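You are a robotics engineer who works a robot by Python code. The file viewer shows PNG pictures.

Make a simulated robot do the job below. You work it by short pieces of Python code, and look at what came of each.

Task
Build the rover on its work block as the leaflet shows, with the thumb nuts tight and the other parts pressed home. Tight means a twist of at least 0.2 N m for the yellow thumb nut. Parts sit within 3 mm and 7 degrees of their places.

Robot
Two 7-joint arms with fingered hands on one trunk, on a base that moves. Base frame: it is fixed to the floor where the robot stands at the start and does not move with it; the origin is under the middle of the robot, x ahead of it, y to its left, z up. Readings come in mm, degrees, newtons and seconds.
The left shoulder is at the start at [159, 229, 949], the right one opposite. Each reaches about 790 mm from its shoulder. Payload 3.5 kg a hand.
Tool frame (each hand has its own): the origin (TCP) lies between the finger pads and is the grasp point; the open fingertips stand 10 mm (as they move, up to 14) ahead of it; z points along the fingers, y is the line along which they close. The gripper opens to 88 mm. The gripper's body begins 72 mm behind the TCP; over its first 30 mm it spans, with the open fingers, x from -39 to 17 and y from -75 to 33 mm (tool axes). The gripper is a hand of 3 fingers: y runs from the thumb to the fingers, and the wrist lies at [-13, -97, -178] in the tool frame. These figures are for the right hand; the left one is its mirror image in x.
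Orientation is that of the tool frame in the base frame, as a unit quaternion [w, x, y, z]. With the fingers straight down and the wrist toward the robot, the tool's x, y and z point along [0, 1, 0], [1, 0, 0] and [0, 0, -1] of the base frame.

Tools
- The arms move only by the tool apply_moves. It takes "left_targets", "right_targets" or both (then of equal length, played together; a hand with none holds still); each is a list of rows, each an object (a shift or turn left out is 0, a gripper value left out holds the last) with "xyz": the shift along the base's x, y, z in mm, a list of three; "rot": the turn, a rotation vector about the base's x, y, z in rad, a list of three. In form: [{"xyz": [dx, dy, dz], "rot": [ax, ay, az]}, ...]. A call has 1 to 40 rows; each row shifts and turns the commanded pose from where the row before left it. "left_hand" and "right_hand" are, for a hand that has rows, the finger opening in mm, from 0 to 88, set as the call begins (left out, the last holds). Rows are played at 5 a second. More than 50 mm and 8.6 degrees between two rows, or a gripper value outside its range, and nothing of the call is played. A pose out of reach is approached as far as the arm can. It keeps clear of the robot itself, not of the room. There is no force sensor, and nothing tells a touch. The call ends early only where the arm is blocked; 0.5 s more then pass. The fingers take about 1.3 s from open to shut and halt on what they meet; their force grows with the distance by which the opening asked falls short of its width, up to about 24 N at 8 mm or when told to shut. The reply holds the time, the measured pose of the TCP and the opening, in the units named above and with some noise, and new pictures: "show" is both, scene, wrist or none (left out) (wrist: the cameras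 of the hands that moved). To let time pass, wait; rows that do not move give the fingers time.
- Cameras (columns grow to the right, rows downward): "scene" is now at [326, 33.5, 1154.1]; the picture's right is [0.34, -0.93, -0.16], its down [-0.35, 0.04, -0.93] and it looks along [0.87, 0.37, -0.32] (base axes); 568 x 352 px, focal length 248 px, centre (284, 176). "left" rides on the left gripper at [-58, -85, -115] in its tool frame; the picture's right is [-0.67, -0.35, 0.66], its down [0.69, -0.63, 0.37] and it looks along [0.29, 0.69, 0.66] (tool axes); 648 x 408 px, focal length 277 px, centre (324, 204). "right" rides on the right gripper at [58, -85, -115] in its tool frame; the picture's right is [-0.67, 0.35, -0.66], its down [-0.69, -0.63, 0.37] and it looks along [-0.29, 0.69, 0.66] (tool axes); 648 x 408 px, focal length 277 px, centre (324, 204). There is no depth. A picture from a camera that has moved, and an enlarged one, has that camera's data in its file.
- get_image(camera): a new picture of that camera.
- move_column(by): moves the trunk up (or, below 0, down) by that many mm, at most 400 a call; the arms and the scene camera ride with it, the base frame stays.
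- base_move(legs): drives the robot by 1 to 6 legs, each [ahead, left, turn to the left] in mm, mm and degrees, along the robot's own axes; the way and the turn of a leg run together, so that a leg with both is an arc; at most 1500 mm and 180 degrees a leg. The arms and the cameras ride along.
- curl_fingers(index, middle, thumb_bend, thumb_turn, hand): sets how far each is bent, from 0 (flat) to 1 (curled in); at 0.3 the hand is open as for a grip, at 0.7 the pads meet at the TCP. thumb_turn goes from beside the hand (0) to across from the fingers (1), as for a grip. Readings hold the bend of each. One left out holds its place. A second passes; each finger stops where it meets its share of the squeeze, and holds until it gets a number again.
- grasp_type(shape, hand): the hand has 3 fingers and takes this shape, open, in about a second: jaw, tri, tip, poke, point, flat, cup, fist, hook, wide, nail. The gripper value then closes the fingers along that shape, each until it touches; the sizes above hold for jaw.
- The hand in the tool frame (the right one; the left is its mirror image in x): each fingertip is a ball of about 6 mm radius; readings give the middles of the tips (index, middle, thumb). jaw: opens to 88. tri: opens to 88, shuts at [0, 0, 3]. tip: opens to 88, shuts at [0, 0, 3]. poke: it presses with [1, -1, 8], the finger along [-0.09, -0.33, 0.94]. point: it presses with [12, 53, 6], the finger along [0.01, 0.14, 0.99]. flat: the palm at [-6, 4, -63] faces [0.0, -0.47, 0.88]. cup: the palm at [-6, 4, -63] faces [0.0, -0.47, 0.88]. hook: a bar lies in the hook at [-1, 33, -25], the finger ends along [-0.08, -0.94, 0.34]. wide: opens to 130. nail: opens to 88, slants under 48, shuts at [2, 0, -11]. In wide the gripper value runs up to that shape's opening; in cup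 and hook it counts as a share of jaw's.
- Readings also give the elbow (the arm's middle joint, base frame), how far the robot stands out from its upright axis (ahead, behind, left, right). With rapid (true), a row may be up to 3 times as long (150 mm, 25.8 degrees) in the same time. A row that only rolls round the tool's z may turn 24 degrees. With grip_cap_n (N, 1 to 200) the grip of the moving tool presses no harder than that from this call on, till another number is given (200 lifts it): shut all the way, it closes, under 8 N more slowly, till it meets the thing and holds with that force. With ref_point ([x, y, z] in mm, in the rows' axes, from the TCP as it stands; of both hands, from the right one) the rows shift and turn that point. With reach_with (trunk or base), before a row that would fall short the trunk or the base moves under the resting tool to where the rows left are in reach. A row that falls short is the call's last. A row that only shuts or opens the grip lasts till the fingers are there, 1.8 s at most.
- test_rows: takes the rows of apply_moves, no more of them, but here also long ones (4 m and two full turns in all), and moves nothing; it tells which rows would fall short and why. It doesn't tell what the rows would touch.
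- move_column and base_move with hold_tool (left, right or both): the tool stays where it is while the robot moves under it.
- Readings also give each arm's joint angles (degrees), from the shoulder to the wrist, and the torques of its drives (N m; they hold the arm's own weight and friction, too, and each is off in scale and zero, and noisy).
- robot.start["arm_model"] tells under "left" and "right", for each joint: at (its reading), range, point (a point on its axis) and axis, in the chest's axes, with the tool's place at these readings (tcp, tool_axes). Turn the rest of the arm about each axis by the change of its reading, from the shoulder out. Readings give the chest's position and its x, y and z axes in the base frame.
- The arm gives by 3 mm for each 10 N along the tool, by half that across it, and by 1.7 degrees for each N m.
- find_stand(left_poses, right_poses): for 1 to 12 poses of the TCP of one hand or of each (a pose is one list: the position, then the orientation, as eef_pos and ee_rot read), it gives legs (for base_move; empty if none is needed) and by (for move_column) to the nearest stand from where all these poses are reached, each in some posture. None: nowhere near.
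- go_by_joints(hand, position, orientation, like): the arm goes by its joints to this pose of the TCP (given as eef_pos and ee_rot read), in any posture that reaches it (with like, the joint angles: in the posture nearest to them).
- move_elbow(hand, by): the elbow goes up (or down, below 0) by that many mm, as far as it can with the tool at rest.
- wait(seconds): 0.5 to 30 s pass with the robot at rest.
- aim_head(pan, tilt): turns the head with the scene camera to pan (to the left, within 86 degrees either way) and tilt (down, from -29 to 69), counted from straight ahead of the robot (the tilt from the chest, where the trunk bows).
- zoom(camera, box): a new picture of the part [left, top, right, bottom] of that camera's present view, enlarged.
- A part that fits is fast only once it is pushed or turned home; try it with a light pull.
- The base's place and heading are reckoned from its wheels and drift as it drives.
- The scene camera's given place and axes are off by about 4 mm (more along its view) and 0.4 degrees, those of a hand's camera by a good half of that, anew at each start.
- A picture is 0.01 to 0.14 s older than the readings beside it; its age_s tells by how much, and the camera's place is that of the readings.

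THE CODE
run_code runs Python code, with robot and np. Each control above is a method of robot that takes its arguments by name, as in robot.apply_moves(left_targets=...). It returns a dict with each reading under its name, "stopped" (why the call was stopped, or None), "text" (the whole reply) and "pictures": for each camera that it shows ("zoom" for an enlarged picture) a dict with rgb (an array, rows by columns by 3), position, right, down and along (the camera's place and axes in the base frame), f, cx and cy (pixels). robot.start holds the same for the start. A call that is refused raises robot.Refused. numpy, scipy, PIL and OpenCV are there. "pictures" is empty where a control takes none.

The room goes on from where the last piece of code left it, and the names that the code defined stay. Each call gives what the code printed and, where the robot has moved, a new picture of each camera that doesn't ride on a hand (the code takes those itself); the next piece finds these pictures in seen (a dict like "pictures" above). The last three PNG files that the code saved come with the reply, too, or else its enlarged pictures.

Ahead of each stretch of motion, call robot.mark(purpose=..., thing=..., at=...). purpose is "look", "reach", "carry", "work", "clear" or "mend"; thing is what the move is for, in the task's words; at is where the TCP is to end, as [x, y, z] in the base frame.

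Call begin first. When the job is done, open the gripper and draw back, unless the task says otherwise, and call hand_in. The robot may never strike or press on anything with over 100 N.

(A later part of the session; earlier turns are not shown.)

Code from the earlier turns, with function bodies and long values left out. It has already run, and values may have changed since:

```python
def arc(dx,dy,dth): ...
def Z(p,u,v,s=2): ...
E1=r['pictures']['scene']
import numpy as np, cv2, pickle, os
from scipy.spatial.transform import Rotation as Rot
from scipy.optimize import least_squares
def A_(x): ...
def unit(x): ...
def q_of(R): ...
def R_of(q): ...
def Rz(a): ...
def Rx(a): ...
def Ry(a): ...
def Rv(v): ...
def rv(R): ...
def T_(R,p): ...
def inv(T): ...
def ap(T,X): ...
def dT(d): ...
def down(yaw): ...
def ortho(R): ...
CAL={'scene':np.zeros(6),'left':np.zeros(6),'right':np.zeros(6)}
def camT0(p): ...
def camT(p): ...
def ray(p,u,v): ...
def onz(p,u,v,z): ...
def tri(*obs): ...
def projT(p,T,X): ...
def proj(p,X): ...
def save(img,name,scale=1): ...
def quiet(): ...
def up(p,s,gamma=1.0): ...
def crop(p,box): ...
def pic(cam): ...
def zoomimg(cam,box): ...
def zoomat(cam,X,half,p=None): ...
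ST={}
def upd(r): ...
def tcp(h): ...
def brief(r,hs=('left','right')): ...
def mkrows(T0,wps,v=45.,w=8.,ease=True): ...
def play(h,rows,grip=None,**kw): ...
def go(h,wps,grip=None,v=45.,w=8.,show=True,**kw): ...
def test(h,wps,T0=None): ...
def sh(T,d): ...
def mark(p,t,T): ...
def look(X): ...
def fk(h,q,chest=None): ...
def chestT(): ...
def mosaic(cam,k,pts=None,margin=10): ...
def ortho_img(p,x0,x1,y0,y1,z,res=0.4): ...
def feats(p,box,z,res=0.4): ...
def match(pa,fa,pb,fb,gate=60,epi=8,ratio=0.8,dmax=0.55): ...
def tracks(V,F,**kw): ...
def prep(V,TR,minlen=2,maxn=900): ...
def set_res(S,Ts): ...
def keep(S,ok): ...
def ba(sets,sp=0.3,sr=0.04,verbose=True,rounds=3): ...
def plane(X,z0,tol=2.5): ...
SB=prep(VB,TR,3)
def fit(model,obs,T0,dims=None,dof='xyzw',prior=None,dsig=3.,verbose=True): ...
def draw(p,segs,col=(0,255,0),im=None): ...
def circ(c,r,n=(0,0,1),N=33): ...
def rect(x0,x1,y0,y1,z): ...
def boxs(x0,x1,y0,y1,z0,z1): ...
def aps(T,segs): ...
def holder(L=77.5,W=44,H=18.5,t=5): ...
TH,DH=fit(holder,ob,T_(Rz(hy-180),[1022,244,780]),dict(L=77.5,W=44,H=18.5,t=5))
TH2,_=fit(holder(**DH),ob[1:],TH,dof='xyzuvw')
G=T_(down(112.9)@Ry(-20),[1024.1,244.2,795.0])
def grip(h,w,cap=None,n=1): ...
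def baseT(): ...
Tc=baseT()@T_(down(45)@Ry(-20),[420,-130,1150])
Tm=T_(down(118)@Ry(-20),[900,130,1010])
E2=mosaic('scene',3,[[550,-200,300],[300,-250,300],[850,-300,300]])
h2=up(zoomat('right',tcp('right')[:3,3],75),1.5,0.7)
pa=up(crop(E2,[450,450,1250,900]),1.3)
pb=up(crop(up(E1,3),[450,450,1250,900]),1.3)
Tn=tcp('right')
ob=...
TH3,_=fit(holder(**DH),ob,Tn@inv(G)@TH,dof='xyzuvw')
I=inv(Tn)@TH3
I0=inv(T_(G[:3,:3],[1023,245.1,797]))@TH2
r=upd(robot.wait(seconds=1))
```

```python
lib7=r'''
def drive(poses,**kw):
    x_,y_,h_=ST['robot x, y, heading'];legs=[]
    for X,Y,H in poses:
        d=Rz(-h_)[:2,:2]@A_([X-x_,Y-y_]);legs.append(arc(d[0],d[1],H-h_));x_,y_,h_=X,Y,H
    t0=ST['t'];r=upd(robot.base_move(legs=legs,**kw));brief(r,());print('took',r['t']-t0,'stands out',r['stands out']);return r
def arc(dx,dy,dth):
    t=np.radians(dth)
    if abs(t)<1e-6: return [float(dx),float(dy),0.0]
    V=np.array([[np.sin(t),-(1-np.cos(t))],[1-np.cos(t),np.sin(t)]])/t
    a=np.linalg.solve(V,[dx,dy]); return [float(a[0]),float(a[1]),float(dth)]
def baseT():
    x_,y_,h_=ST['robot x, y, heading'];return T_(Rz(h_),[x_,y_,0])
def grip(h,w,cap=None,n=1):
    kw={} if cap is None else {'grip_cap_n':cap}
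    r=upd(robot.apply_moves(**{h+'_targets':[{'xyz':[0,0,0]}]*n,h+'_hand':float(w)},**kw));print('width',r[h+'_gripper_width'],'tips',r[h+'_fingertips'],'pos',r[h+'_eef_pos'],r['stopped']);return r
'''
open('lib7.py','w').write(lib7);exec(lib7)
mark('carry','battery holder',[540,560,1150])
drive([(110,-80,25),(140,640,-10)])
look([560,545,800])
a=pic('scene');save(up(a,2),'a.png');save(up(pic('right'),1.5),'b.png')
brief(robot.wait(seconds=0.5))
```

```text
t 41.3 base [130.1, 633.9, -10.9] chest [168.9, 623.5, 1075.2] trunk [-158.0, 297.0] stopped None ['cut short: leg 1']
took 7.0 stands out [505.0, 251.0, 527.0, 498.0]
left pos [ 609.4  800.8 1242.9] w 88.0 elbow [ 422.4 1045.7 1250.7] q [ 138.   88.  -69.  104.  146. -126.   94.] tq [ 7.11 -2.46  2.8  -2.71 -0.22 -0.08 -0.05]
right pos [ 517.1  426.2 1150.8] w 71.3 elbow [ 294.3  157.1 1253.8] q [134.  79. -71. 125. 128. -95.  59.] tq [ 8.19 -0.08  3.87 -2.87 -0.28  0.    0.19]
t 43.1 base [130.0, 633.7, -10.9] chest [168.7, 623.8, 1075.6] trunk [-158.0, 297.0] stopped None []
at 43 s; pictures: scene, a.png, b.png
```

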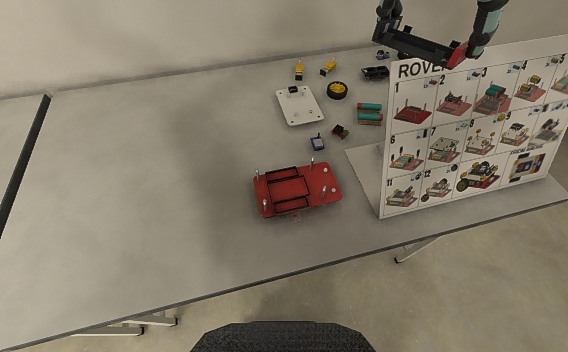

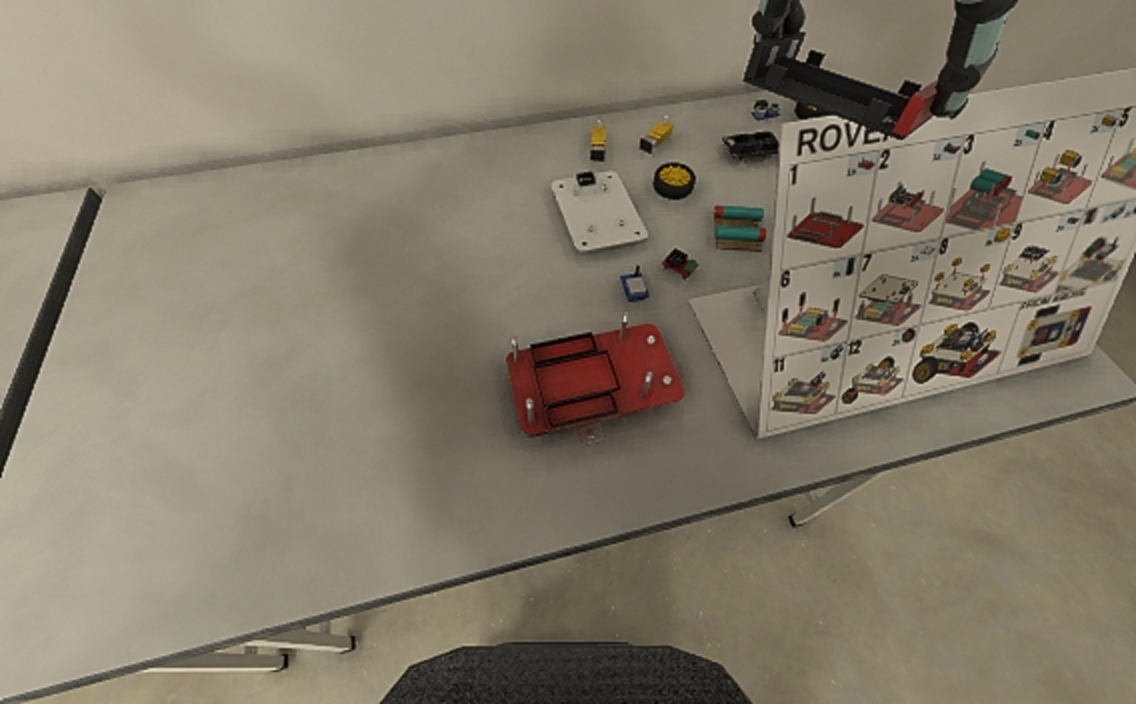

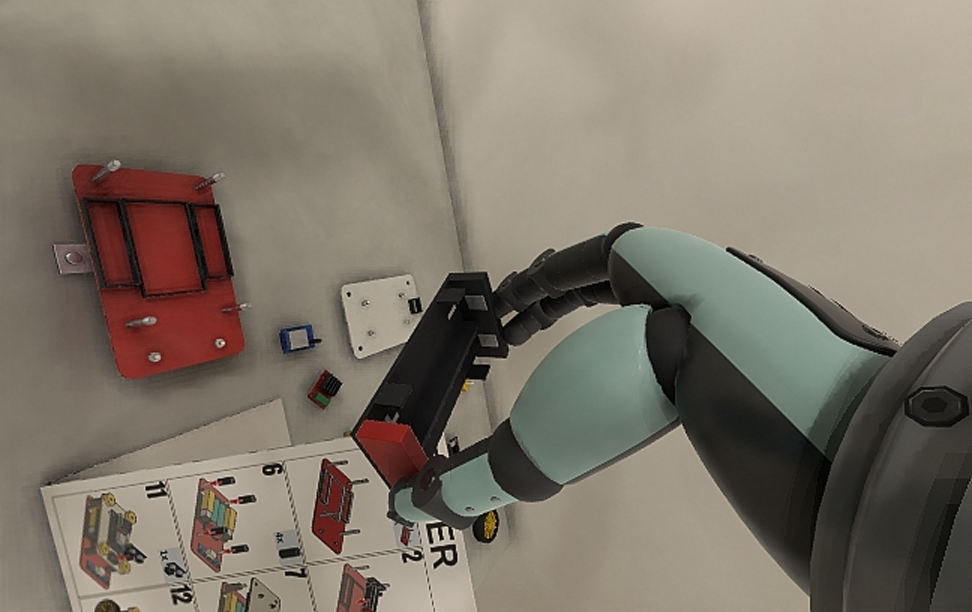

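```python
CH=[[x,y,810] for x in (490,660) for y in (430,680)]
AREA_A=[[x,y,790] for x in (480,1030) for y in (230,680)]
VA=[mosaic('scene',4,AREA_A),mosaic('right',4,AREA_A)]
c1=up(zoomat('scene',[570,545,820],125),2,0.7);save(c1,'a.png')
c2=up(zoomat('right',[565,545,820],175),2,0.7);save(c2,'b.png')
h2=up(zoomat('right',tcp('right')[:3,3],75),1.5,0.7);save(h2,'c.png')
```

```text
at 43 s; pictures: a.png, b.png, c.png
```

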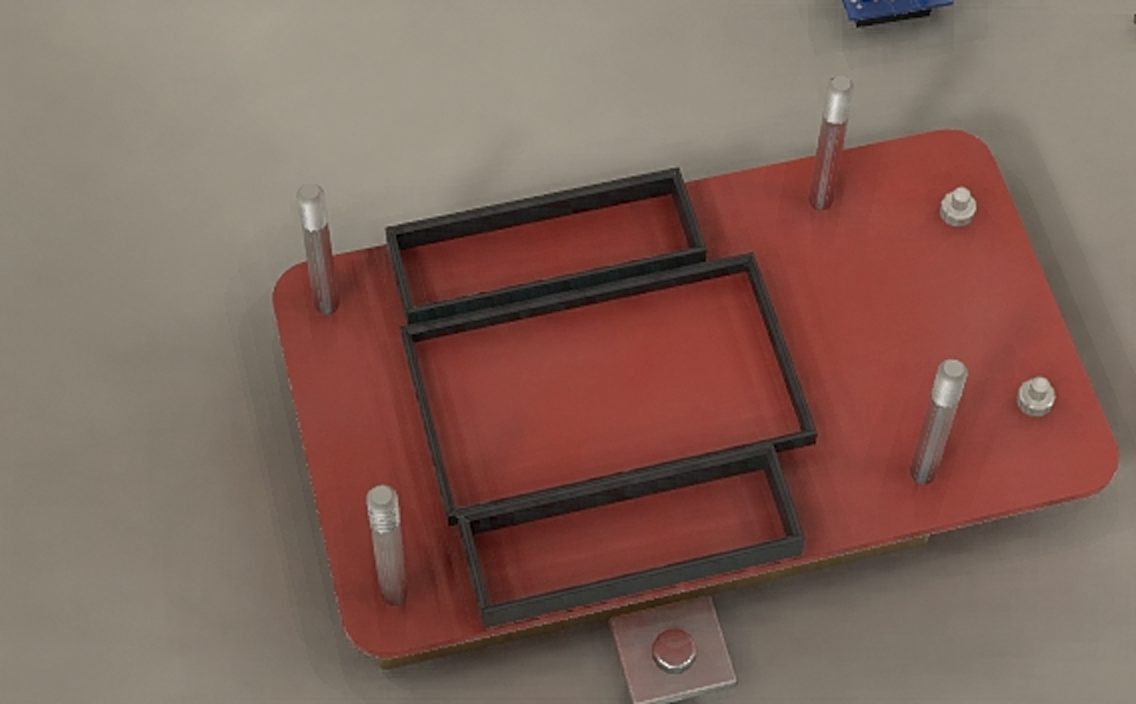

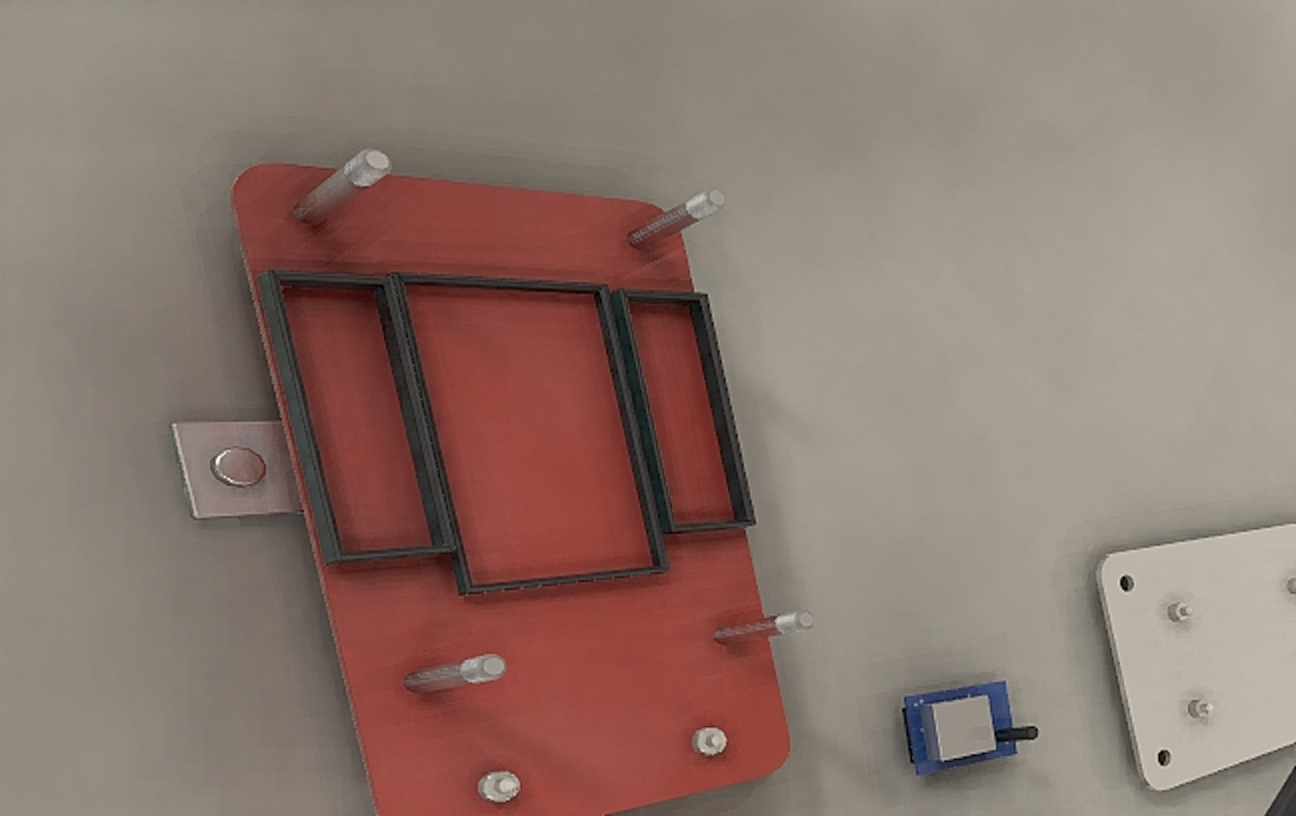

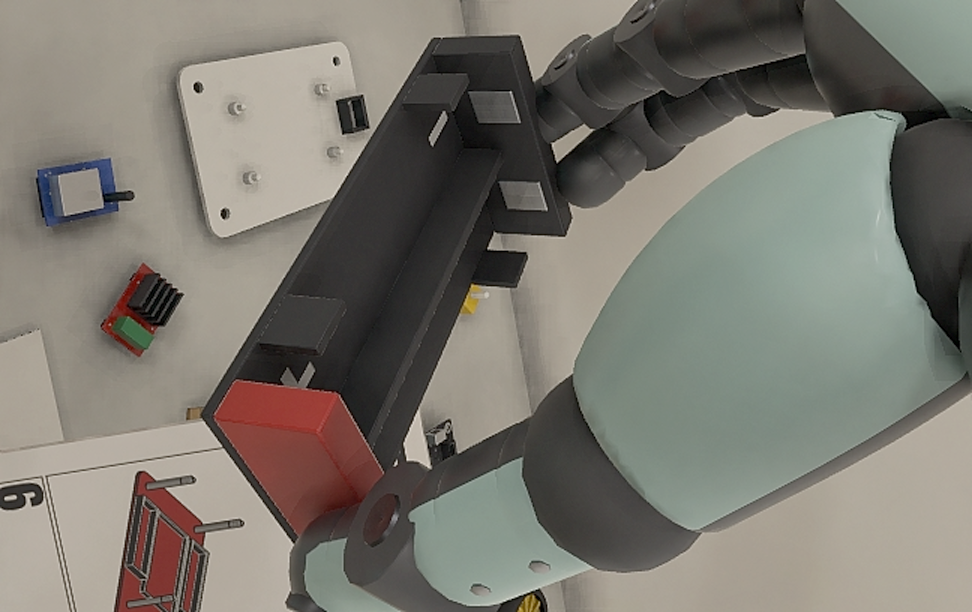

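```python
Tn=tcp('right')
ob=[(h2,{'rtoR':(318,434),'rtiR':(337,392),'rboR':(202,415),'btoR':(520,36),'btiR':(511,53),'btoL':(571,219),'btiL':(565,236),'bboR':(432,39)})]
TH3,_=fit(holder(**DH),ob,Tn@I,dof='xyzuvw')
I2=inv(Tn)@TH3
print(I2[:3,3],np.degrees(rv(I0[:3,:3].T@I2[:3,:3])))
print('tips in holder frame',ap(inv(I2),ST['right_fingertips']), ST['right_fingertips'])
# chassis frame: origin on the plate's top, midway between the studs; +x forward, +y left
def chassis(sx=60,sy=37,sh_=50,px=88,py=24,ph=8,hx0=-45,hx1=37,hy=24,hh=4,mx0=-47,mx1=25,my0=25,my1=48,mh=7):
    M={}
    for s,k in (('L',1),('R',-1)):
        M['sf'+s]=[sx,k*sy,sh_];M['sr'+s]=[-sx,k*sy,sh_];M['bf'+s]=[sx,k*sy,0];M['br'+s]=[-sx,k*sy,0];M['p'+s]=[px,k*py,ph]
        M['hf'+s]=[hx1,k*hy,hh];M['hr'+s]=[hx0,k*hy,hh]
        M['mfo'+s]=[mx1,k*my1,mh];M['mro'+s]=[mx0,k*my1,mh];M['mfi'+s]=[mx1,k*my0,mh];M['mri'+s]=[mx0,k*my0,mh]
        M['mfob'+s]=[mx1,k*my1,0];M['mrob'+s]=[mx0,k*my1,0]
    return M
obC=[(c1,{'srL':(311,191),'sfL':(841,83),'srR':(382,495),'sfR':(953,368),'pL':(962,193),'pR':(1040,384),'hrL':(402,327),'hfL':(753,254),'hfR':(816,434),'hrR':(448,516),'mroL':(386,228),'mfoL':(679,169),'mfiL':(706,251),'mriL':(408,313),'mroR':(481,609),'mfoR':(804,538),'mfiR':(775,444),'mriR':(456,514),'mrobR':(485,625),'mfobR':(799,555)}),
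 (c2,{'srL':(715,198),'sfL':(805,619),'srR':(377,160),'sfR':(493,666),'pL':(713,741),'pR':(506,786),'hfL':(668,570),'hrL':(608,285),'mroL':(708,294),'mfoL':(756,524),'mroR':(272,271),'mfoR':(338,561),'mriL':(620,290),'mrobR':(258,279),'mfobR':(325,562)})]
DC=dict(sx=60,sy=37,sh_=50,px=88,py=24,ph=8,hx0=-45,hx1=37,hy=24,hh=4,mx0=-47,mx1=25,my0=25,my1=48,mh=7)
TC,DC=fit(chassis,obC,T_(Rz(-90),[570,550,812]),DC,dsig=20)
print(TC)
quiet()
```

```text
pos [ 512.87  429.9  1135.07] rpy [ -11.12   -4.03 -145.43] {} rms 0.23 worst [('r1:rtiR', 0.46), ('r0:rtoR', 0.3), ('r7:bboR', 0.27)]
[10.47 -1.19 12.96] [-11.02  -3.26   0.32]
tips in holder frame [[-42.48   0.41  12.53]
 [-38.71  11.37  21.66]
 [ 41.53   3.75  11.65]] [[5.0, 42.0, 4.8], [-9.2, 38.8, 2.4], [0.0, -41.9, 2.6]]
pos [561.51 535.48 815.56] rpy [  0.     0.   -86.86] {'sx': 58.14, 'sy': 36.39, 'sh_': 45.83, 'px': 87.88, 'py': 25.36, 'ph': 7.4, 'hx0': -43.47, 'hx1': 37.59, 'hy': 23.98, 'hh': 4.97, 'mx0': -41.56, 'mx1': 26.96, 'my0': 25.5, 'my1': 48.17, 'mh': 8.38} rms 0.48 worst [('r28:mroL', 1.12), ('s4:pL', 0.91), ('r29:mfoL', 0.84)]
[[  0.05   1.     0.   561.51]
 [ -1.     0.05   0.   535.48]
 [  0.     0.     1.   815.56]
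 [  0.     0.     0.     1.  ]]
at 43 s; pictures: q.png
```

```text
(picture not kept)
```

```python
seatH=T_(np.eye(3),[(DC['hx0']+DC['hx1'])/2,0,0])
Tg=TC@seatH@inv(I2);print(Tg,'wrist',ap(Tg,[-13,-97,-178]))
mark('carry','battery holder',Tg)
go('right',[sh(Tg,[-10,0,110]),(sh(Tg,[0,0,22]),25)])
VA+=[mosaic('right',3,CH),mosaic('scene',4,CH)]
c1=up(zoomat('scene',[561,535,825],110),2,0.7);save(c1,'a.png')
c2=up(zoomat('right',[561,538,825],95),2,0.7);save(c2,'b.png')
print(ST['right_fingertips'],(inv(tcp('right'))@camT0(c2))[:3,3])
```

```text
[[ -0.86  -0.06   0.51 563.66]
 [ -0.02   1.     0.08 538.69]
 [ -0.51   0.06  -0.86 832.1 ]
 [  0.     0.     0.     1.  ]] wrist [489.65 427.37 985.04]
right pos [563.5 537.8 854.1] w 71.1 elbow [ 383.6  160.5 1030.8] q [ 78.  58. -70. 127.  72. -45.  -8.] tq [11.27  3.55  5.53  1.95 -0.04  0.29  0.23]
t 46.5 base [130.0, 633.7, -10.9] chest [169.1, 623.9, 1075.6] trunk [-158.0, 297.0] stopped None ["right joints allow a turn about the tool's z of: [130.0, -290.0]"]
  err [-0.16 -0.89  0.  ] [-0.19 -0.11  0.18]
[[5.0, 42.0, 4.8], [-9.5, 38.2, 3.2], [0.0, -41.9, 2.6]] [  58.14  -84.12 -113.74]
at 46 s; pictures: scene, a.png, b.png
```

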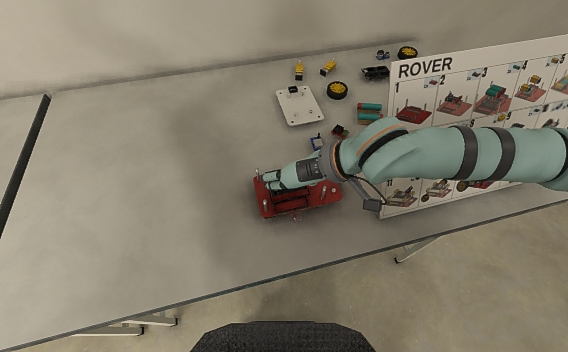

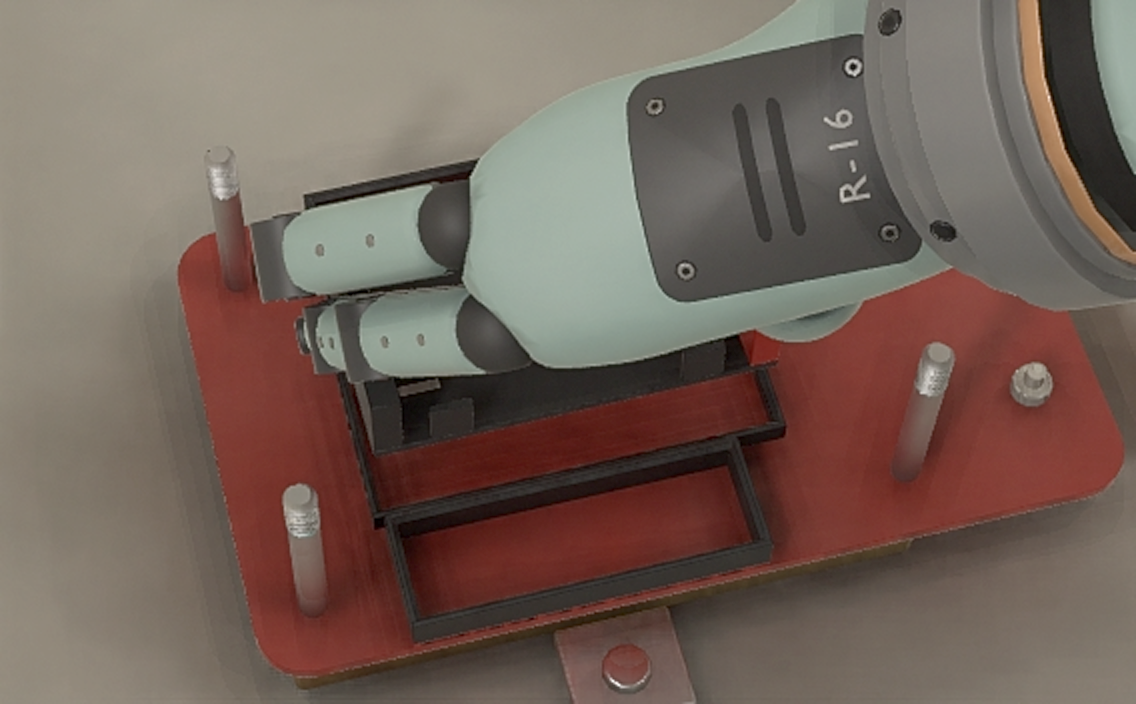

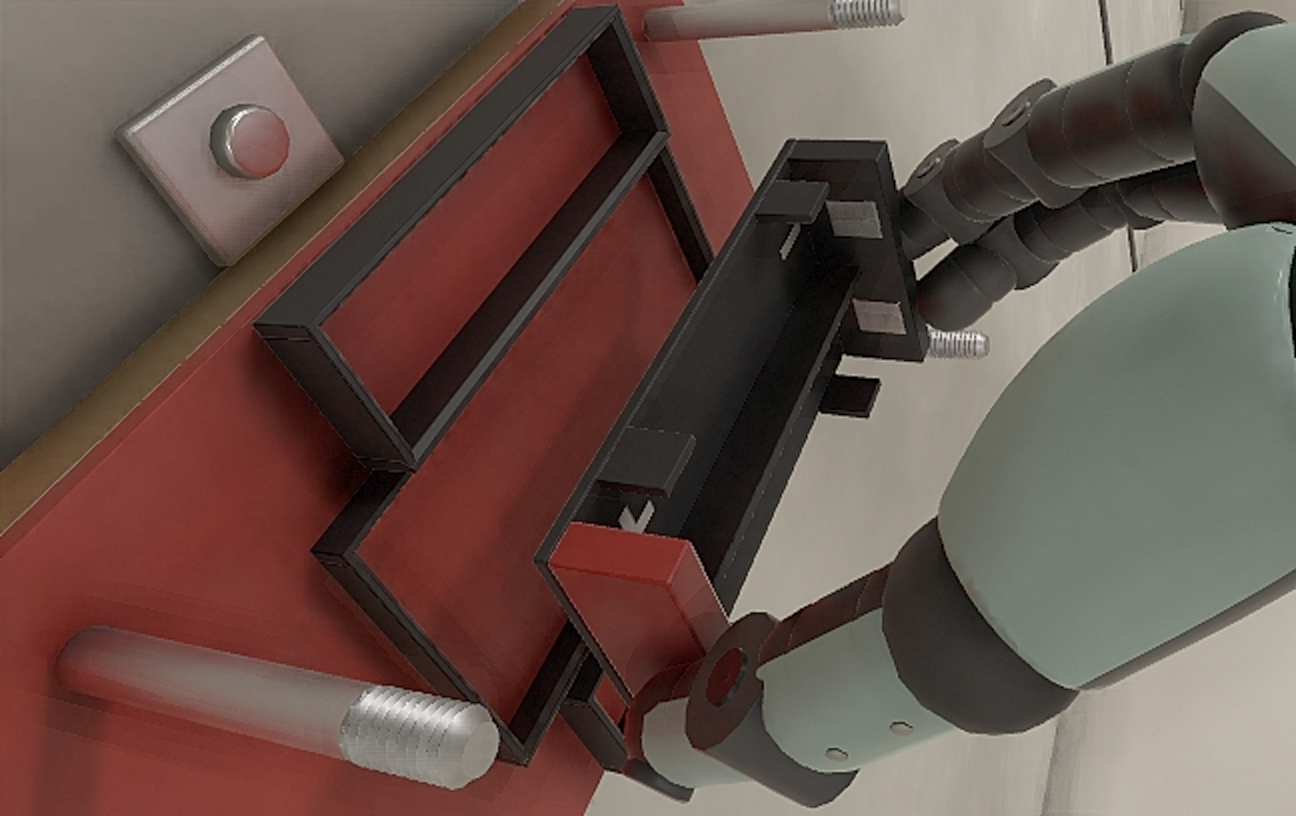

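```python
lib8=r'''
def joint(objs,obs,cs=(0.7,0.1),verbose=True):
    """objs: name->dict(m=model,T=pose,dof=,dims=,dsig=,prior=); obs: list of (pic,{obj:{pt:uv}}). Each picture pose may move a little."""
    lay={};n=0
    for k,o in objs.items():
        idx=['xyzuvw'.index(c) for c in o.get('dof','xyzuvw')];dk=list(o.get('dims') or {})
        lay[k]=(n,idx,dk);n+=len(idx)+len(dk)
    keys=[];vi=[]
    for p,_ in obs:
        key=(p['cam'],tuple(np.round(p['position'],1)))
        if key not in keys: keys.append(key)
        vi.append(keys.index(key))
    N=n+6*len(keys);T0=[camT(p) for p,_ in obs]
    def un(x):
        out={}
        for k,o in objs.items():
            a,idx,dk=lay[k];d=np.zeros(6);d[idx]=x[a:a+len(idx)]
            out[k]=(o['T']@dT(d),{q:o['dims'][q]+x[a+len(idx)+i] for i,q in enumerate(dk)})
        return out
    def res(x,full=False):
        U=un(x);Ms={k:(o['m'](**U[k][1]) if callable(o['m']) else o['m']) for k,o in objs.items()};r=[];nm=[];pr=[]
        for i,(p,oo) in enumerate(obs):
            Tc=T0[i]@dT(x[n+6*vi[i]:n+6*vi[i]+6])
            for k,o in oo.items():
                X=ap(U[k][0],[Ms[k][q] for q in o]);e=(projT(p,Tc,X)-A_(list(o.values())))
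                L=np.linalg.norm(X-Tc[:3,3],axis=1)[:,None]/p['f']
                r.append(e*L if full else e/np.sqrt(1.5**2+(0.07/L)**2));nm+=[f"{p['cam'][0]}{i}.{q}" for q in o]
        if full: return dict(zip(nm,np.linalg.norm(np.vstack(r),axis=1).round(2).tolist()))
        for k,o in objs.items():
            a,idx,dk=lay[k];pr+=[x[a:a+len(idx)]/(A_(o['prior'])[idx] if 'prior' in o else 1e3),x[a+len(idx):a+len(idx)+len(dk)]/o.get('dsig',2.)]
        pr.append(x[n:]/np.tile([cs[0]]*3+[cs[1]]*3,len(keys)))
        return np.r_[np.vstack(r).ravel(),np.concatenate(pr)]
    s=least_squares(res,np.zeros(N),loss='soft_l1',f_scale=1.5);U=un(s.x)
    C=np.linalg.pinv(s.jac.T@s.jac)
    if verbose:
        e=res(s.x,True)
        for k,(T,D) in U.items():
            a,idx,dk=lay[k]
            print(k,T[:3,3],Rot.from_matrix(T[:3,:3]).as_euler('xyz',degrees=True),{q:round(float(v),2) for q,v in D.items()})
        print(' rms',np.sqrt(np.mean(A_(list(e.values()))**2)).round(2),sorted(e.items(),key=lambda a:-a[1])[:4],'cam dev',s.x[n:].reshape(-1,6).round(2).tolist())
    U['cams']=[T0[i]@dT(s.x[n+6*vi[i]:n+6*vi[i]+6]) for i in range(len(obs))]
    return U
def rel(Ta,Tb,name=''):
    D=inv(Ta)@Tb;print(name,'offset',D[:3,3],'rot',np.degrees(rv(D[:3,:3])));return D
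def nudge(h,D,about=None,v=8.,w=3.,grip=None,show=True,**kw):
    """apply the world-frame motion D (4x4, or a shift) to the hand"""
    T=tcp(h);T1=sh(T,D) if np.ndim(D)==1 else D@T
    return go(h,[T1],v=v,w=w,grip=grip,show=show,**kw)
'''
open('lib8.py','w').write(lib8);exec(lib8)
_ch=chassis
def chassis(**d):
    M=_ch(**d);M['hfbR']=M['hfR'][:2]+[0];M['hfbL']=M['hfL'][:2]+[0];return M
o1={'C':{'srL':(219,154),'srR':(299,494),'sfR':(938,352),'pR':(1036,371),'hrR':(374,516),'hfR':(786,426),'mriR':(384,516),'mfiR':(738,438),'mroR':(412,626),'mfoR':(772,543),'mrobR':(415,643),'mroL':(303,194)},
    'H':{'bboR':(376,454),'btoR':(369,404),'btiR':(400,399),'rboR':(777,365)}}
o2={'C':{'mfobR':(252,324),'mfoR':(312,324),'mfiR':(415,471),'mroR':(617,7),'mriR':(669,134),'hfR':(345,556),'hfbR':(310,551),'hfL':(528,766),'sfR':(481,741),'srL':(984,345)},
    'H':{'rboR':(534,560),'rtoR':(667,585),'rtiR':(690,541),'btoR':(886,141),'btiR':(878,157),'btiL':(923,362),'bboR':(790,139)}}
OBC=[(p,{'C':o}) for p,o in obC]+[(c1,o1),(c2,o2)]
U=joint({'C':dict(m=chassis,T=TC,dims=DC,dof='xyzuvw',prior=[9,9,9,.3,.3,9]),'H':dict(m=holder,T=tcp('right')@I2,dims=DH,dsig=0.7)},OBC)
D=rel(U['C'][0]@T_(np.eye(3),[(U['C'][1]['hx0']+U['C'][1]['hx1'])/2,0,0]),U['H'][0])
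quiet()
```

```text
C [564.28 535.06 810.64] [  0.08  -0.1  -86.9 ] {'sx': 58.67, 'sy': 36.82, 'sh_': 46.12, 'px': 88.68, 'py': 25.75, 'ph': 7.78, 'hx0': -43.95, 'hx1': 38.09, 'hy': 24.01, 'hh': 5.21, 'mx0': -42.1, 'mx1': 27.22, 'my0': 25.75, 'my1': 48.82, 'mh': 8.23}
H [562.54 539.36 837.96] [ -3.37   0.48 -86.26] {'L': 77.4, 'W': 43.13, 'H': 16.35, 't': 5.16}
 rms 0.38 [('r1.pL', 1.25), ('r1.mroL', 0.75), ('s0.pL', 0.72), ('r1.mroR', 0.69)] cam dev [[-0.18, 0.1, -0.34, 0.02, -0.02, 0.01], [-0.03, 0.43, 0.76, -0.07, 0.03, -0.08], [-0.22, 0.13, 0.15, 0.02, -0.02, -0.02], [0.3, -0.21, -0.35, 0.02, 0.04, 0.12]]
 offset [-1.42 -1.47 27.33] rot [-3.45  0.56  0.66]
at 46 s; pictures: q.png
```

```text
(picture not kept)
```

```python
BOXA=(470,1060,230,680)
FA=[feats(p,BOXA,800) for p in VA];TRA=tracks(VA,FA,epi=2.5);SA=prep(VA,TRA,2);print(np.bincount(SA['vi']))
x,out=ba([SB,SA],sp=0.5,sr=0.08)
CAL['scene']=x[:6].copy();CAL['right']=x[12:18].copy()
U=joint({'C':dict(m=chassis,T=TC,dims=DC,dof='xyzuvw',prior=[9,9,9,.3,.3,9]),'H':dict(m=holder,T=tcp('right')@I2,dims=DH,dsig=0.7)},OBC)
D=rel(U['C'][0]@T_(np.eye(3),[(U['C'][1]['hx0']+U['C'][1]['hx1'])/2,0,0]),U['H'][0])
def chsegs(d):
    S=[rect(d['hx0'],d['hx1'],-d['hy'],d['hy'],d['hh'])]
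    for k in (1,-1):
        S+=boxs(d['mx0'],d['mx1'],k*d['my0'],k*d['my1'],0,d['mh'])
        S+=[circ([d['px'],k*d['py'],d['ph']],1.5)]
        for j in (1,-1): S+=[circ([j*d['sx'],k*d['sy'],d['sh_']],2),circ([j*d['sx'],k*d['sy'],0],3)]
    return S
def withT(p,Tc):
    q=dict(p);q['W']=Tc@inv(camT0(p)@dT(CAL[p['cam']]));return q
for i,n in ((1,'a.png'),(3,'b.png')):
    q=withT(OBC[i][0],U['cams'][i]);im=draw(q,aps(U['C'][0],chsegs(U['C'][1])))
    d=U['H'][1]
    if i==3: im=draw(q,aps(U['H'][0],boxs(-d['L']/2,d['L']/2,-d['W']/2,d['W']/2,0,d['H'])),(0,255,255),im)
    save(im,n)
```

```text
[215 259  15 116]
set 0 n 598 med err mrad 0.239 view dev rms [0.32 0.18 0.22 0.03 0.06 0.01]
set 1 n 224 med err mrad 0.133 view dev rms [0.09 0.07 0.07 0.01 0.01 0.01]
scene [-2.87 -1.7  -6.79  0.75  0.11 -0.37] +- [1.02 0.88 1.17 0.09 0.07 0.12]
left [0. 0. 0. 0. 0. 0.] +- [2.2  2.2  3.   0.22 0.22 0.22]
right [-1.27 -0.68  1.71 -0.07  0.13 -0.05] +- [0.93 0.89 1.12 0.07 0.09 0.11]
C [564.06 535.21 810.18] [  0.06  -0.11 -86.9 ] {'sx': 58.75, 'sy': 36.85, 'sh_': 46.18, 'px': 88.79, 'py': 25.78, 'ph': 7.81, 'hx0': -44.0, 'hx1': 38.15, 'hy': 24.03, 'hh': 5.22, 'mx0': -42.15, 'mx1': 27.26, 'my0': 25.77, 'my1': 48.87, 'mh': 8.23}
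H [562.33 539.53 837.54] [ -3.38   0.46 -86.27] {'L': 77.49, 'W': 43.17, 'H': 16.37, 't': 5.17}
 rms 0.38 [('r1.pL', 1.29), ('r1.mroL', 0.74), ('r1.mroR', 0.72), ('s0.pL', 0.7)] cam dev [[-0.12, 0.18, -0.3, 0.01, -0.02, 0.01], [0.13, 0.48, 0.71, -0.07, 0.05, -0.08], [-0.16, 0.21, 0.2, 0.01, -0.01, -0.02], [0.39, -0.26, -0.19, 0.03, 0.04, 0.12]]
 offset [-1.42 -1.47 27.37] rot [-3.44  0.56  0.65]
at 46 s; pictures: a.png, b.png
```

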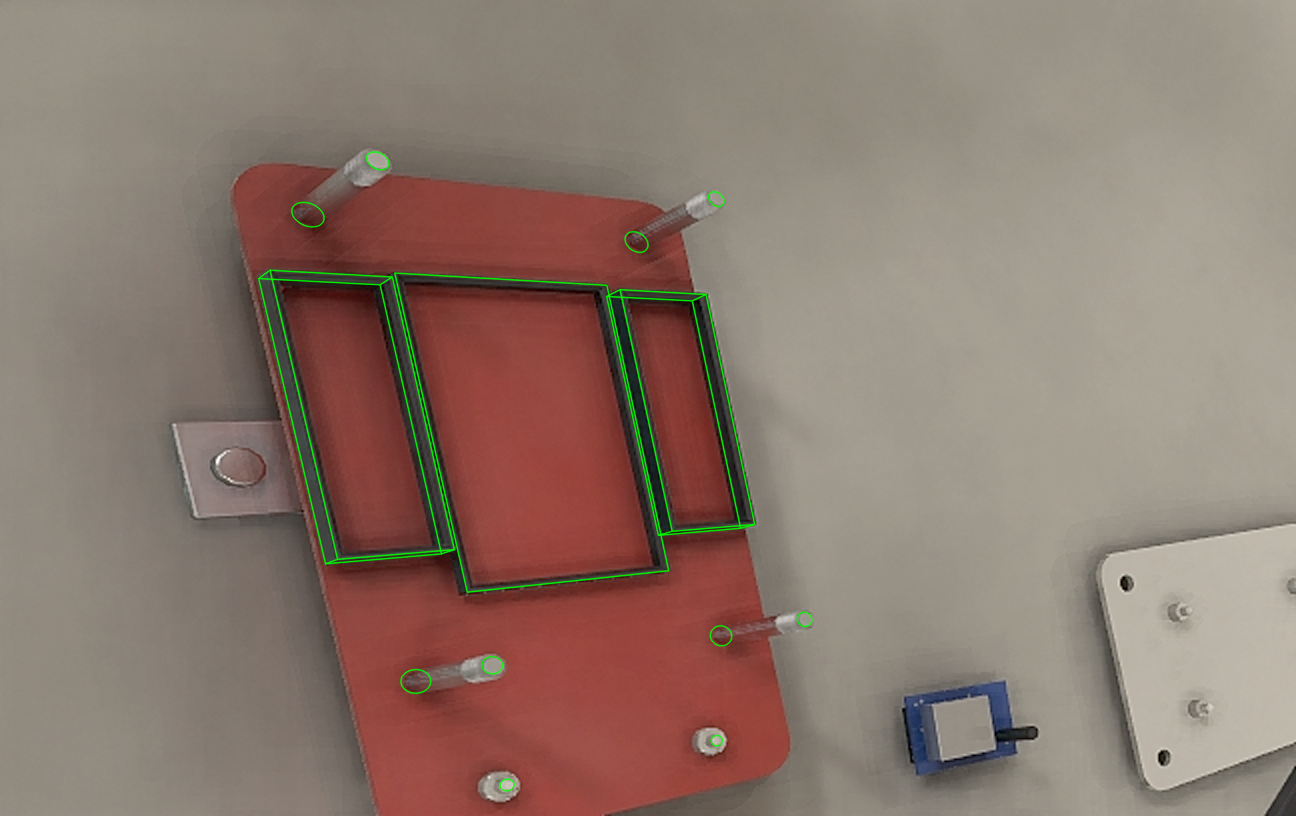

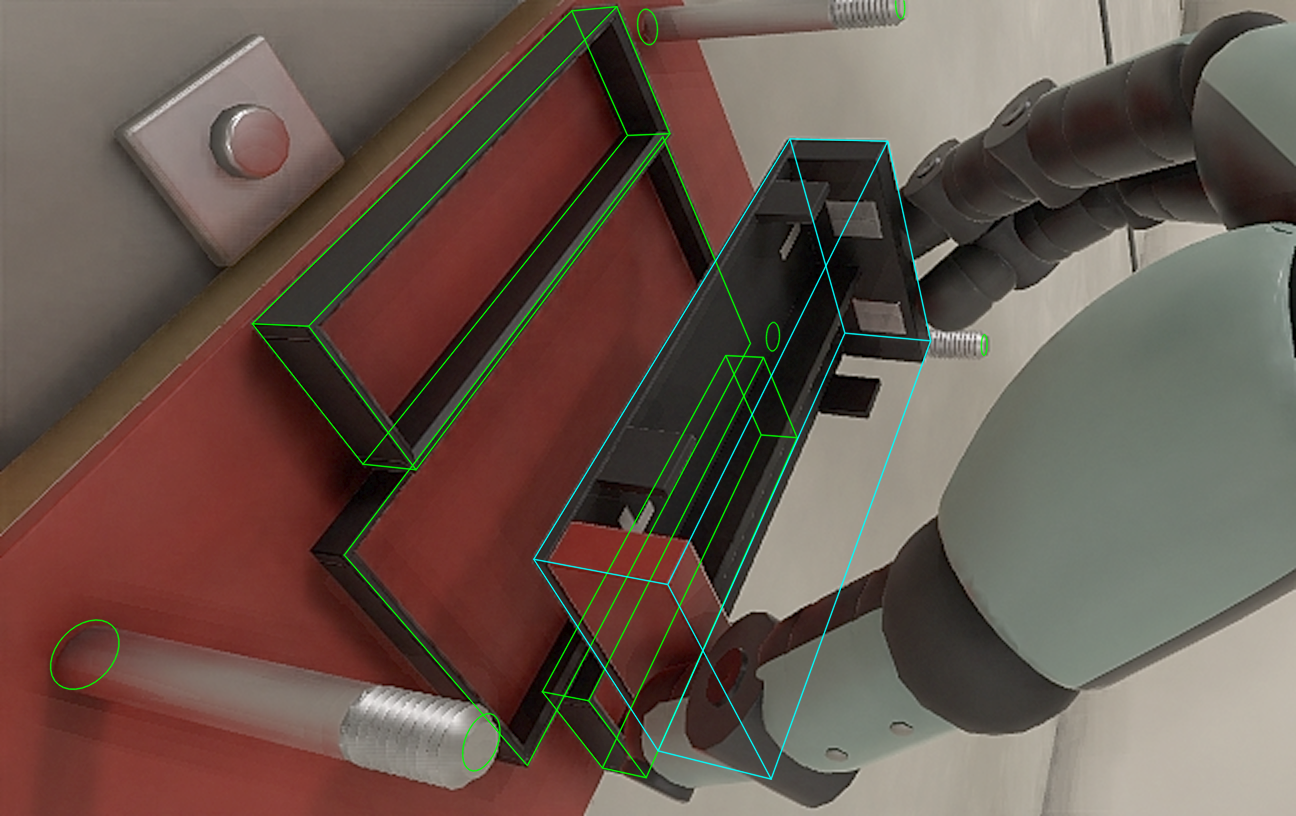

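```python
TC,DC=U['C'];DH=U['H'][1];seatH=T_(np.eye(3),[(DC['hx0']+DC['hx1'])/2,0,0])
nudge('right',sh(TC@seatH,[0,0,7.5])@inv(U['H'][0]),v=10)
c1=up(zoomat('scene',[561,538,818],75),2,0.7);save(c1,'a.png')
c2=up(zoomat('right',[561,538,818],75),2,0.7);save(c2,'b.png')
print(ST['right_fingertips'],(inv(tcp('right'))@camT0(c2))[:3,3])
```

```text
right pos [563.7 537.  834. ] w 71.1 elbow [ 375.4  162.6 1009.9] q [ 73.  56. -70. 127.  63. -45.  -6.] tq [10.71  4.03  5.59  2.42  0.    0.24  0.24]
t 47.1 base [130.0, 633.7, -10.9] chest [169.1, 623.7, 1075.5] trunk [-158.0, 297.0] stopped None ["right joints allow a turn about the tool's z of: [120.0, -290.0]"]
  err [-0.35  0.5  -0.29] [ 0.19  0.03 -0.13]
[[5.0, 42.0, 4.8], [-9.5, 38.2, 3.2], [0.0, -41.9, 2.6]] [  57.93  -84.52 -115.45]
at 47 s; pictures: scene, a.png, b.png
```

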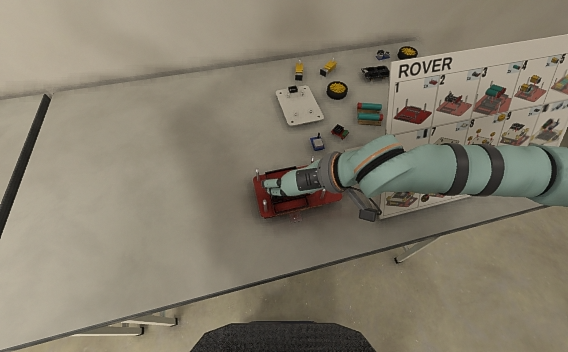

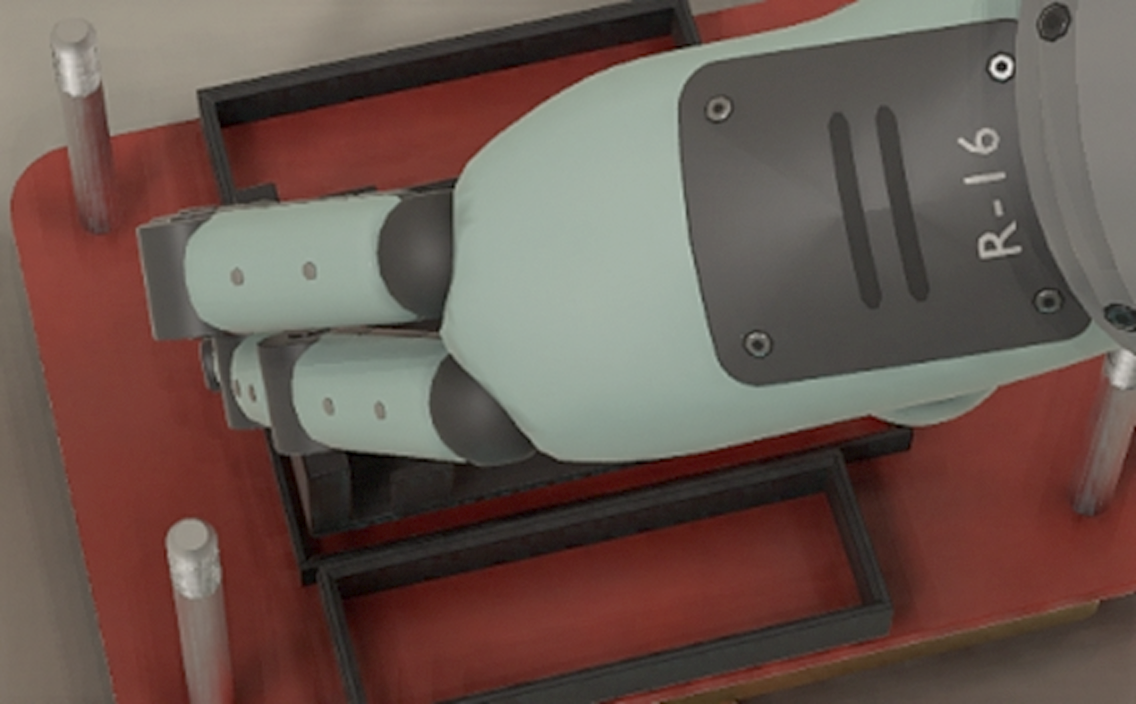

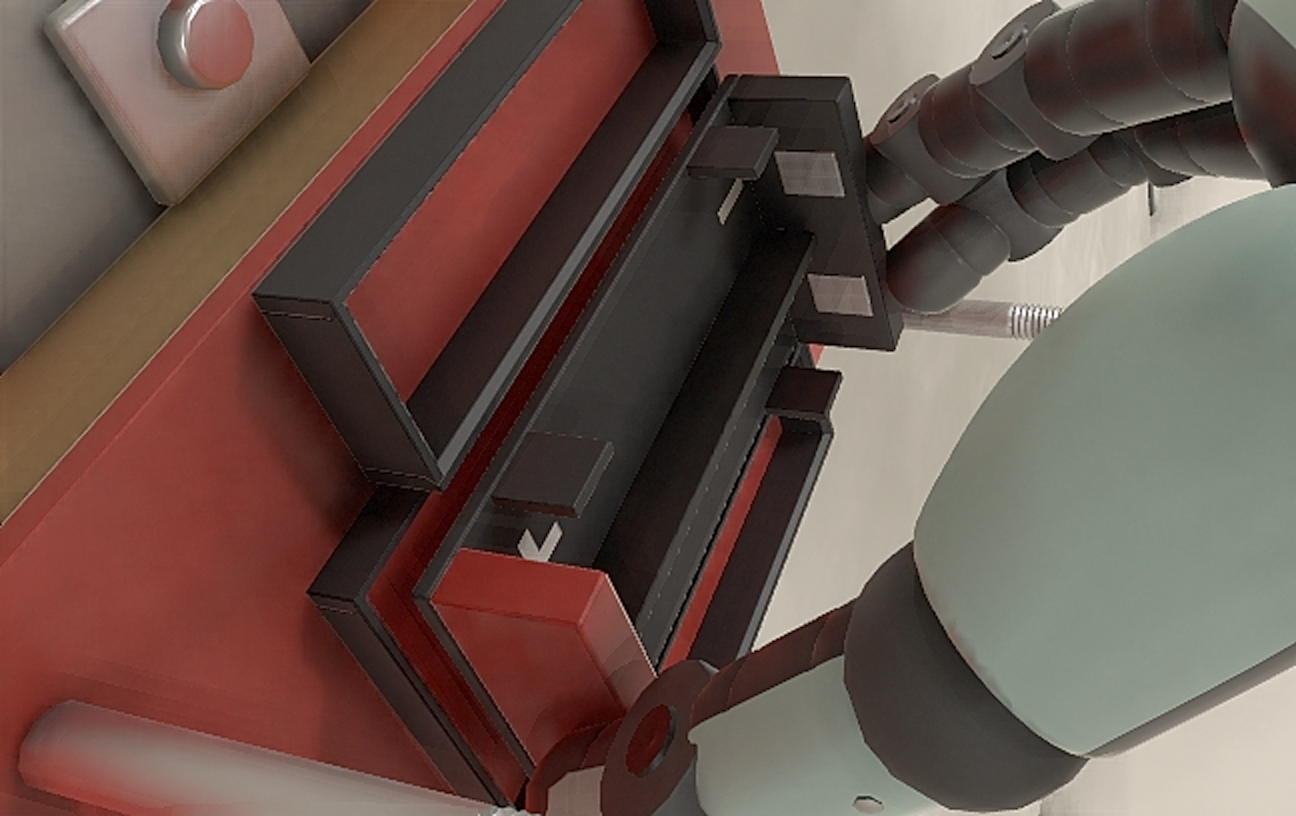

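```python
o1={'C':{'srL':(73,30),'srR':(191,533),'hrR':(300,568),'mriR':(317,568),'mfiR':(840,449),'mfoR':(891,604),'mroL':(198,90),'mfobR':(886,632)},'H':{'bboR':(312,535),'btoL':(235,192)}}
o2={'C':{'mfobR':(251,295),'mfoR':(335,302),'mfiR':(441,491),'mriR':(722,45),'hfR':(356,602),'hfbR':(306,594),'mroL':(833,432)},
    'H':{'rboR':(413,592),'rtoR':(577,622),'rtiR':(607,572),'btoR':(849,76),'btiR':(837,98),'btiL':(895,351),'bboR':(725,74)}}
U2=joint({'C':dict(m=chassis(**DC),T=TC,prior=[.5,.5,.5,.1,.1,.1]),'H':dict(m=holder(**DH),T=sh(TC@seatH,[0,0,7.5]))},[(c1,o1),(c2,o2)])
D=rel(U2['C'][0]@seatH,U2['H'][0])
quiet()
```

```text
C [563.85 535.   810.22] [  0.06  -0.1  -86.81] {}
H [563.5  538.19 818.51] [  0.53  -0.45 -87.23] {}
 rms 0.21 [('r1.mroL', 0.42), ('s0.mriR', 0.39), ('r1.bboR', 0.32), ('s0.hrR', 0.28)] cam dev [[0.02, 0.25, -0.15, -0.02, 0.01, -0.02], [0.17, 0.36, 0.89, -0.12, 0.0, 0.06]]
 offset [-0.27 -0.16  8.29] rot [ 0.48 -0.35 -0.42]
at 47 s; pictures: q.png
```

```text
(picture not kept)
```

```python
def step(h,d,n=1,rot=(0,0,0),grip=None,show=True,**kw):
    r=play(h,[{'xyz':[float(a)/n for a in d],'rot':[float(a)/n for a in rot]}]*n,grip,**kw)
    if show: print(h,'pos',A_(r[h+'_eef_pos']),'w',r[h+'_gripper_width'],'tq',A_(r[h+'_joint torques']),r['stopped'] or '')
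    return r
mark('work','battery holder',sh(tcp('right'),[0,0,-9]))
step('right',TC[:3,:3]@[0.27,0.16,0]+[0,0,-8],3,rot=np.radians([0,0,0.4]))
step('right',[0,0,-3.5],2)
c2=up(zoomat('right',[561,538,818],75),2,0.7);save(c2,'b.png')
print(ST['right_fingertips'])
```

```text
right pos [563.6 537.7 826.6] w 71.5 tq [ 8.55  3.97  3.37  1.52  0.13 -0.22  0.19] 
right pos [563.2 536.  825.7] w 71.4 tq [ 6.39  3.7   0.93  0.28  0.33 -0.91  0.26] 
[[4.0, 42.6, 3.1], [-9.9, 38.0, 3.8], [-0.9, -42.6, 3.2]]
at 49 s; pictures: scene, b.png
```

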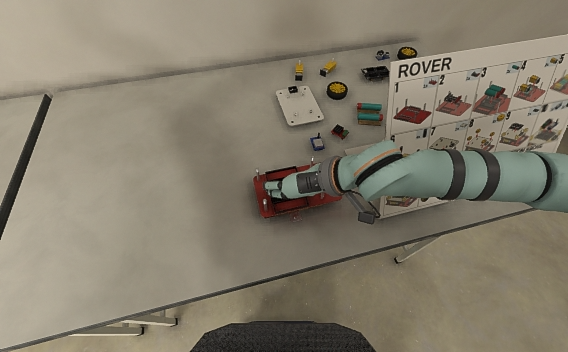

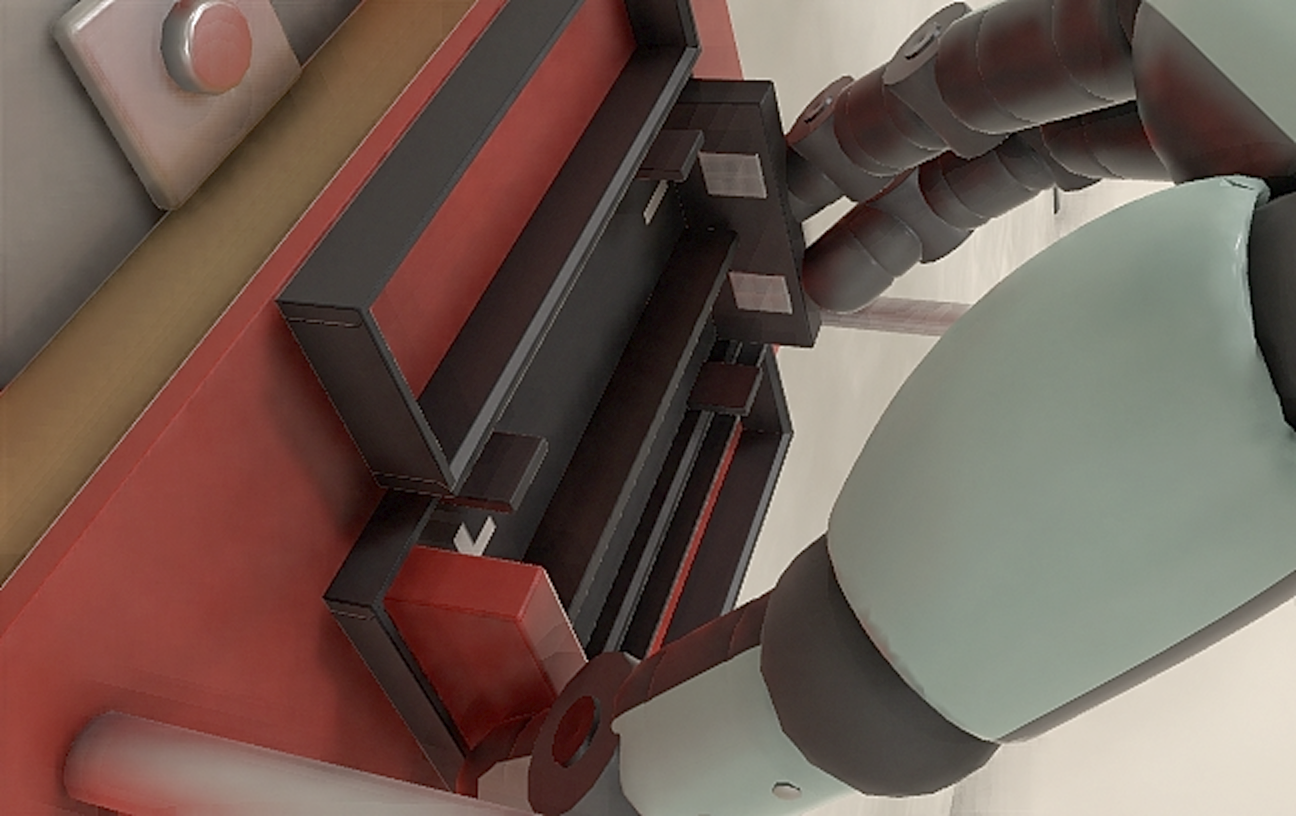

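```python
lib9=r'''
def step(h,d,n=1,rot=(0,0,0),grip=None,show=True,**kw):
    r=play(h,[{'xyz':[float(a)/n for a in d],'rot':[float(a)/n for a in rot]}]*n,grip,**kw)
    if show: print(h,'pos',A_(r[h+'_eef_pos']),'w',r[h+'_gripper_width'],'tq',A_(r[h+'_joint torques']),r['stopped'] or '')
    return r
def jac(h,q=None):
    q=A_(ST[h+'_joint angles'] if q is None else q);T,_=fk(h,q);J=np.zeros((6,7))
    for i in range(7):
        d=q.copy();d[i]+=0.01;T2,_=fk(h,d);J[:3,i]=(T2[:3,3]-T[:3,3])/1000/np.radians(0.01);J[3:,i]=rv(T2[:3,:3]@T[:3,:3].T)/np.radians(0.01)
    return J
TW=1/A_([.5,.5,.35,.35,.06,.06,.06])
def force(h,tq0,tq=None):
    """force that the hand exerts at the TCP, from the change of the joint torques"""
    d=A_(ST[h+'_joint torques'] if tq is None else tq)-A_(tq0);J=jac(h)[:3]
    return np.linalg.lstsq(J.T*TW[:,None],d*TW,rcond=None)[0]
def tq(h): return A_(ST[h+'_joint torques'])
'''
open('lib9.py','w').write(lib9);exec(lib9)
tq0=[10.71,4.03,5.59,2.42,0,0.24,0.24]
print(force('right',tq0,[8.55,3.97,3.37,1.52,0.13,-0.22,0.19]),force('right',tq0))
o2={'C':{'mfobR':(274,301),'mfoR':(363,309),'mfiR':(456,496),'mriR':(699,49),'hfR':(378,606),'hfbR':(324,598),'mroL':(792,433)},
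    'H':{'rtoR':(521,618),'rtiR':(541,566),'btoR':(772,81),'btiR':(763,103),'btiL':(812,347)}}
U2=joint({'C':dict(m=chassis(**DC),T=TC,prior=[.5,.5,.5,.1,.1,.1]),'H':dict(m=holder(**DH),T=TC@seatH,prior=[.5,.5,5,2,2,1])},[(c2,o2)])
D=rel(U2['C'][0]@seatH,U2['H'][0])
quiet()
```

```text
[ 1.79  1.21 -6.55] [  3.18   1.41 -13.87]
C [564.07 535.16 809.69] [  0.06  -0.2  -86.88] {}
H [563.77 538.2  810.43] [ -0.07  -0.05 -87.11] {}
 rms 0.19 [('r0.hfR', 0.33), ('r0.rtiR', 0.25), ('r0.btiR', 0.25), ('r0.mfiR', 0.2)] cam dev [[1.16, 0.26, -0.17, -0.02, 0.12, 0.05]]
 offset [-0.13 -0.13  0.75] rot [-0.13  0.14 -0.23]
at 49 s; pictures: q.png
```

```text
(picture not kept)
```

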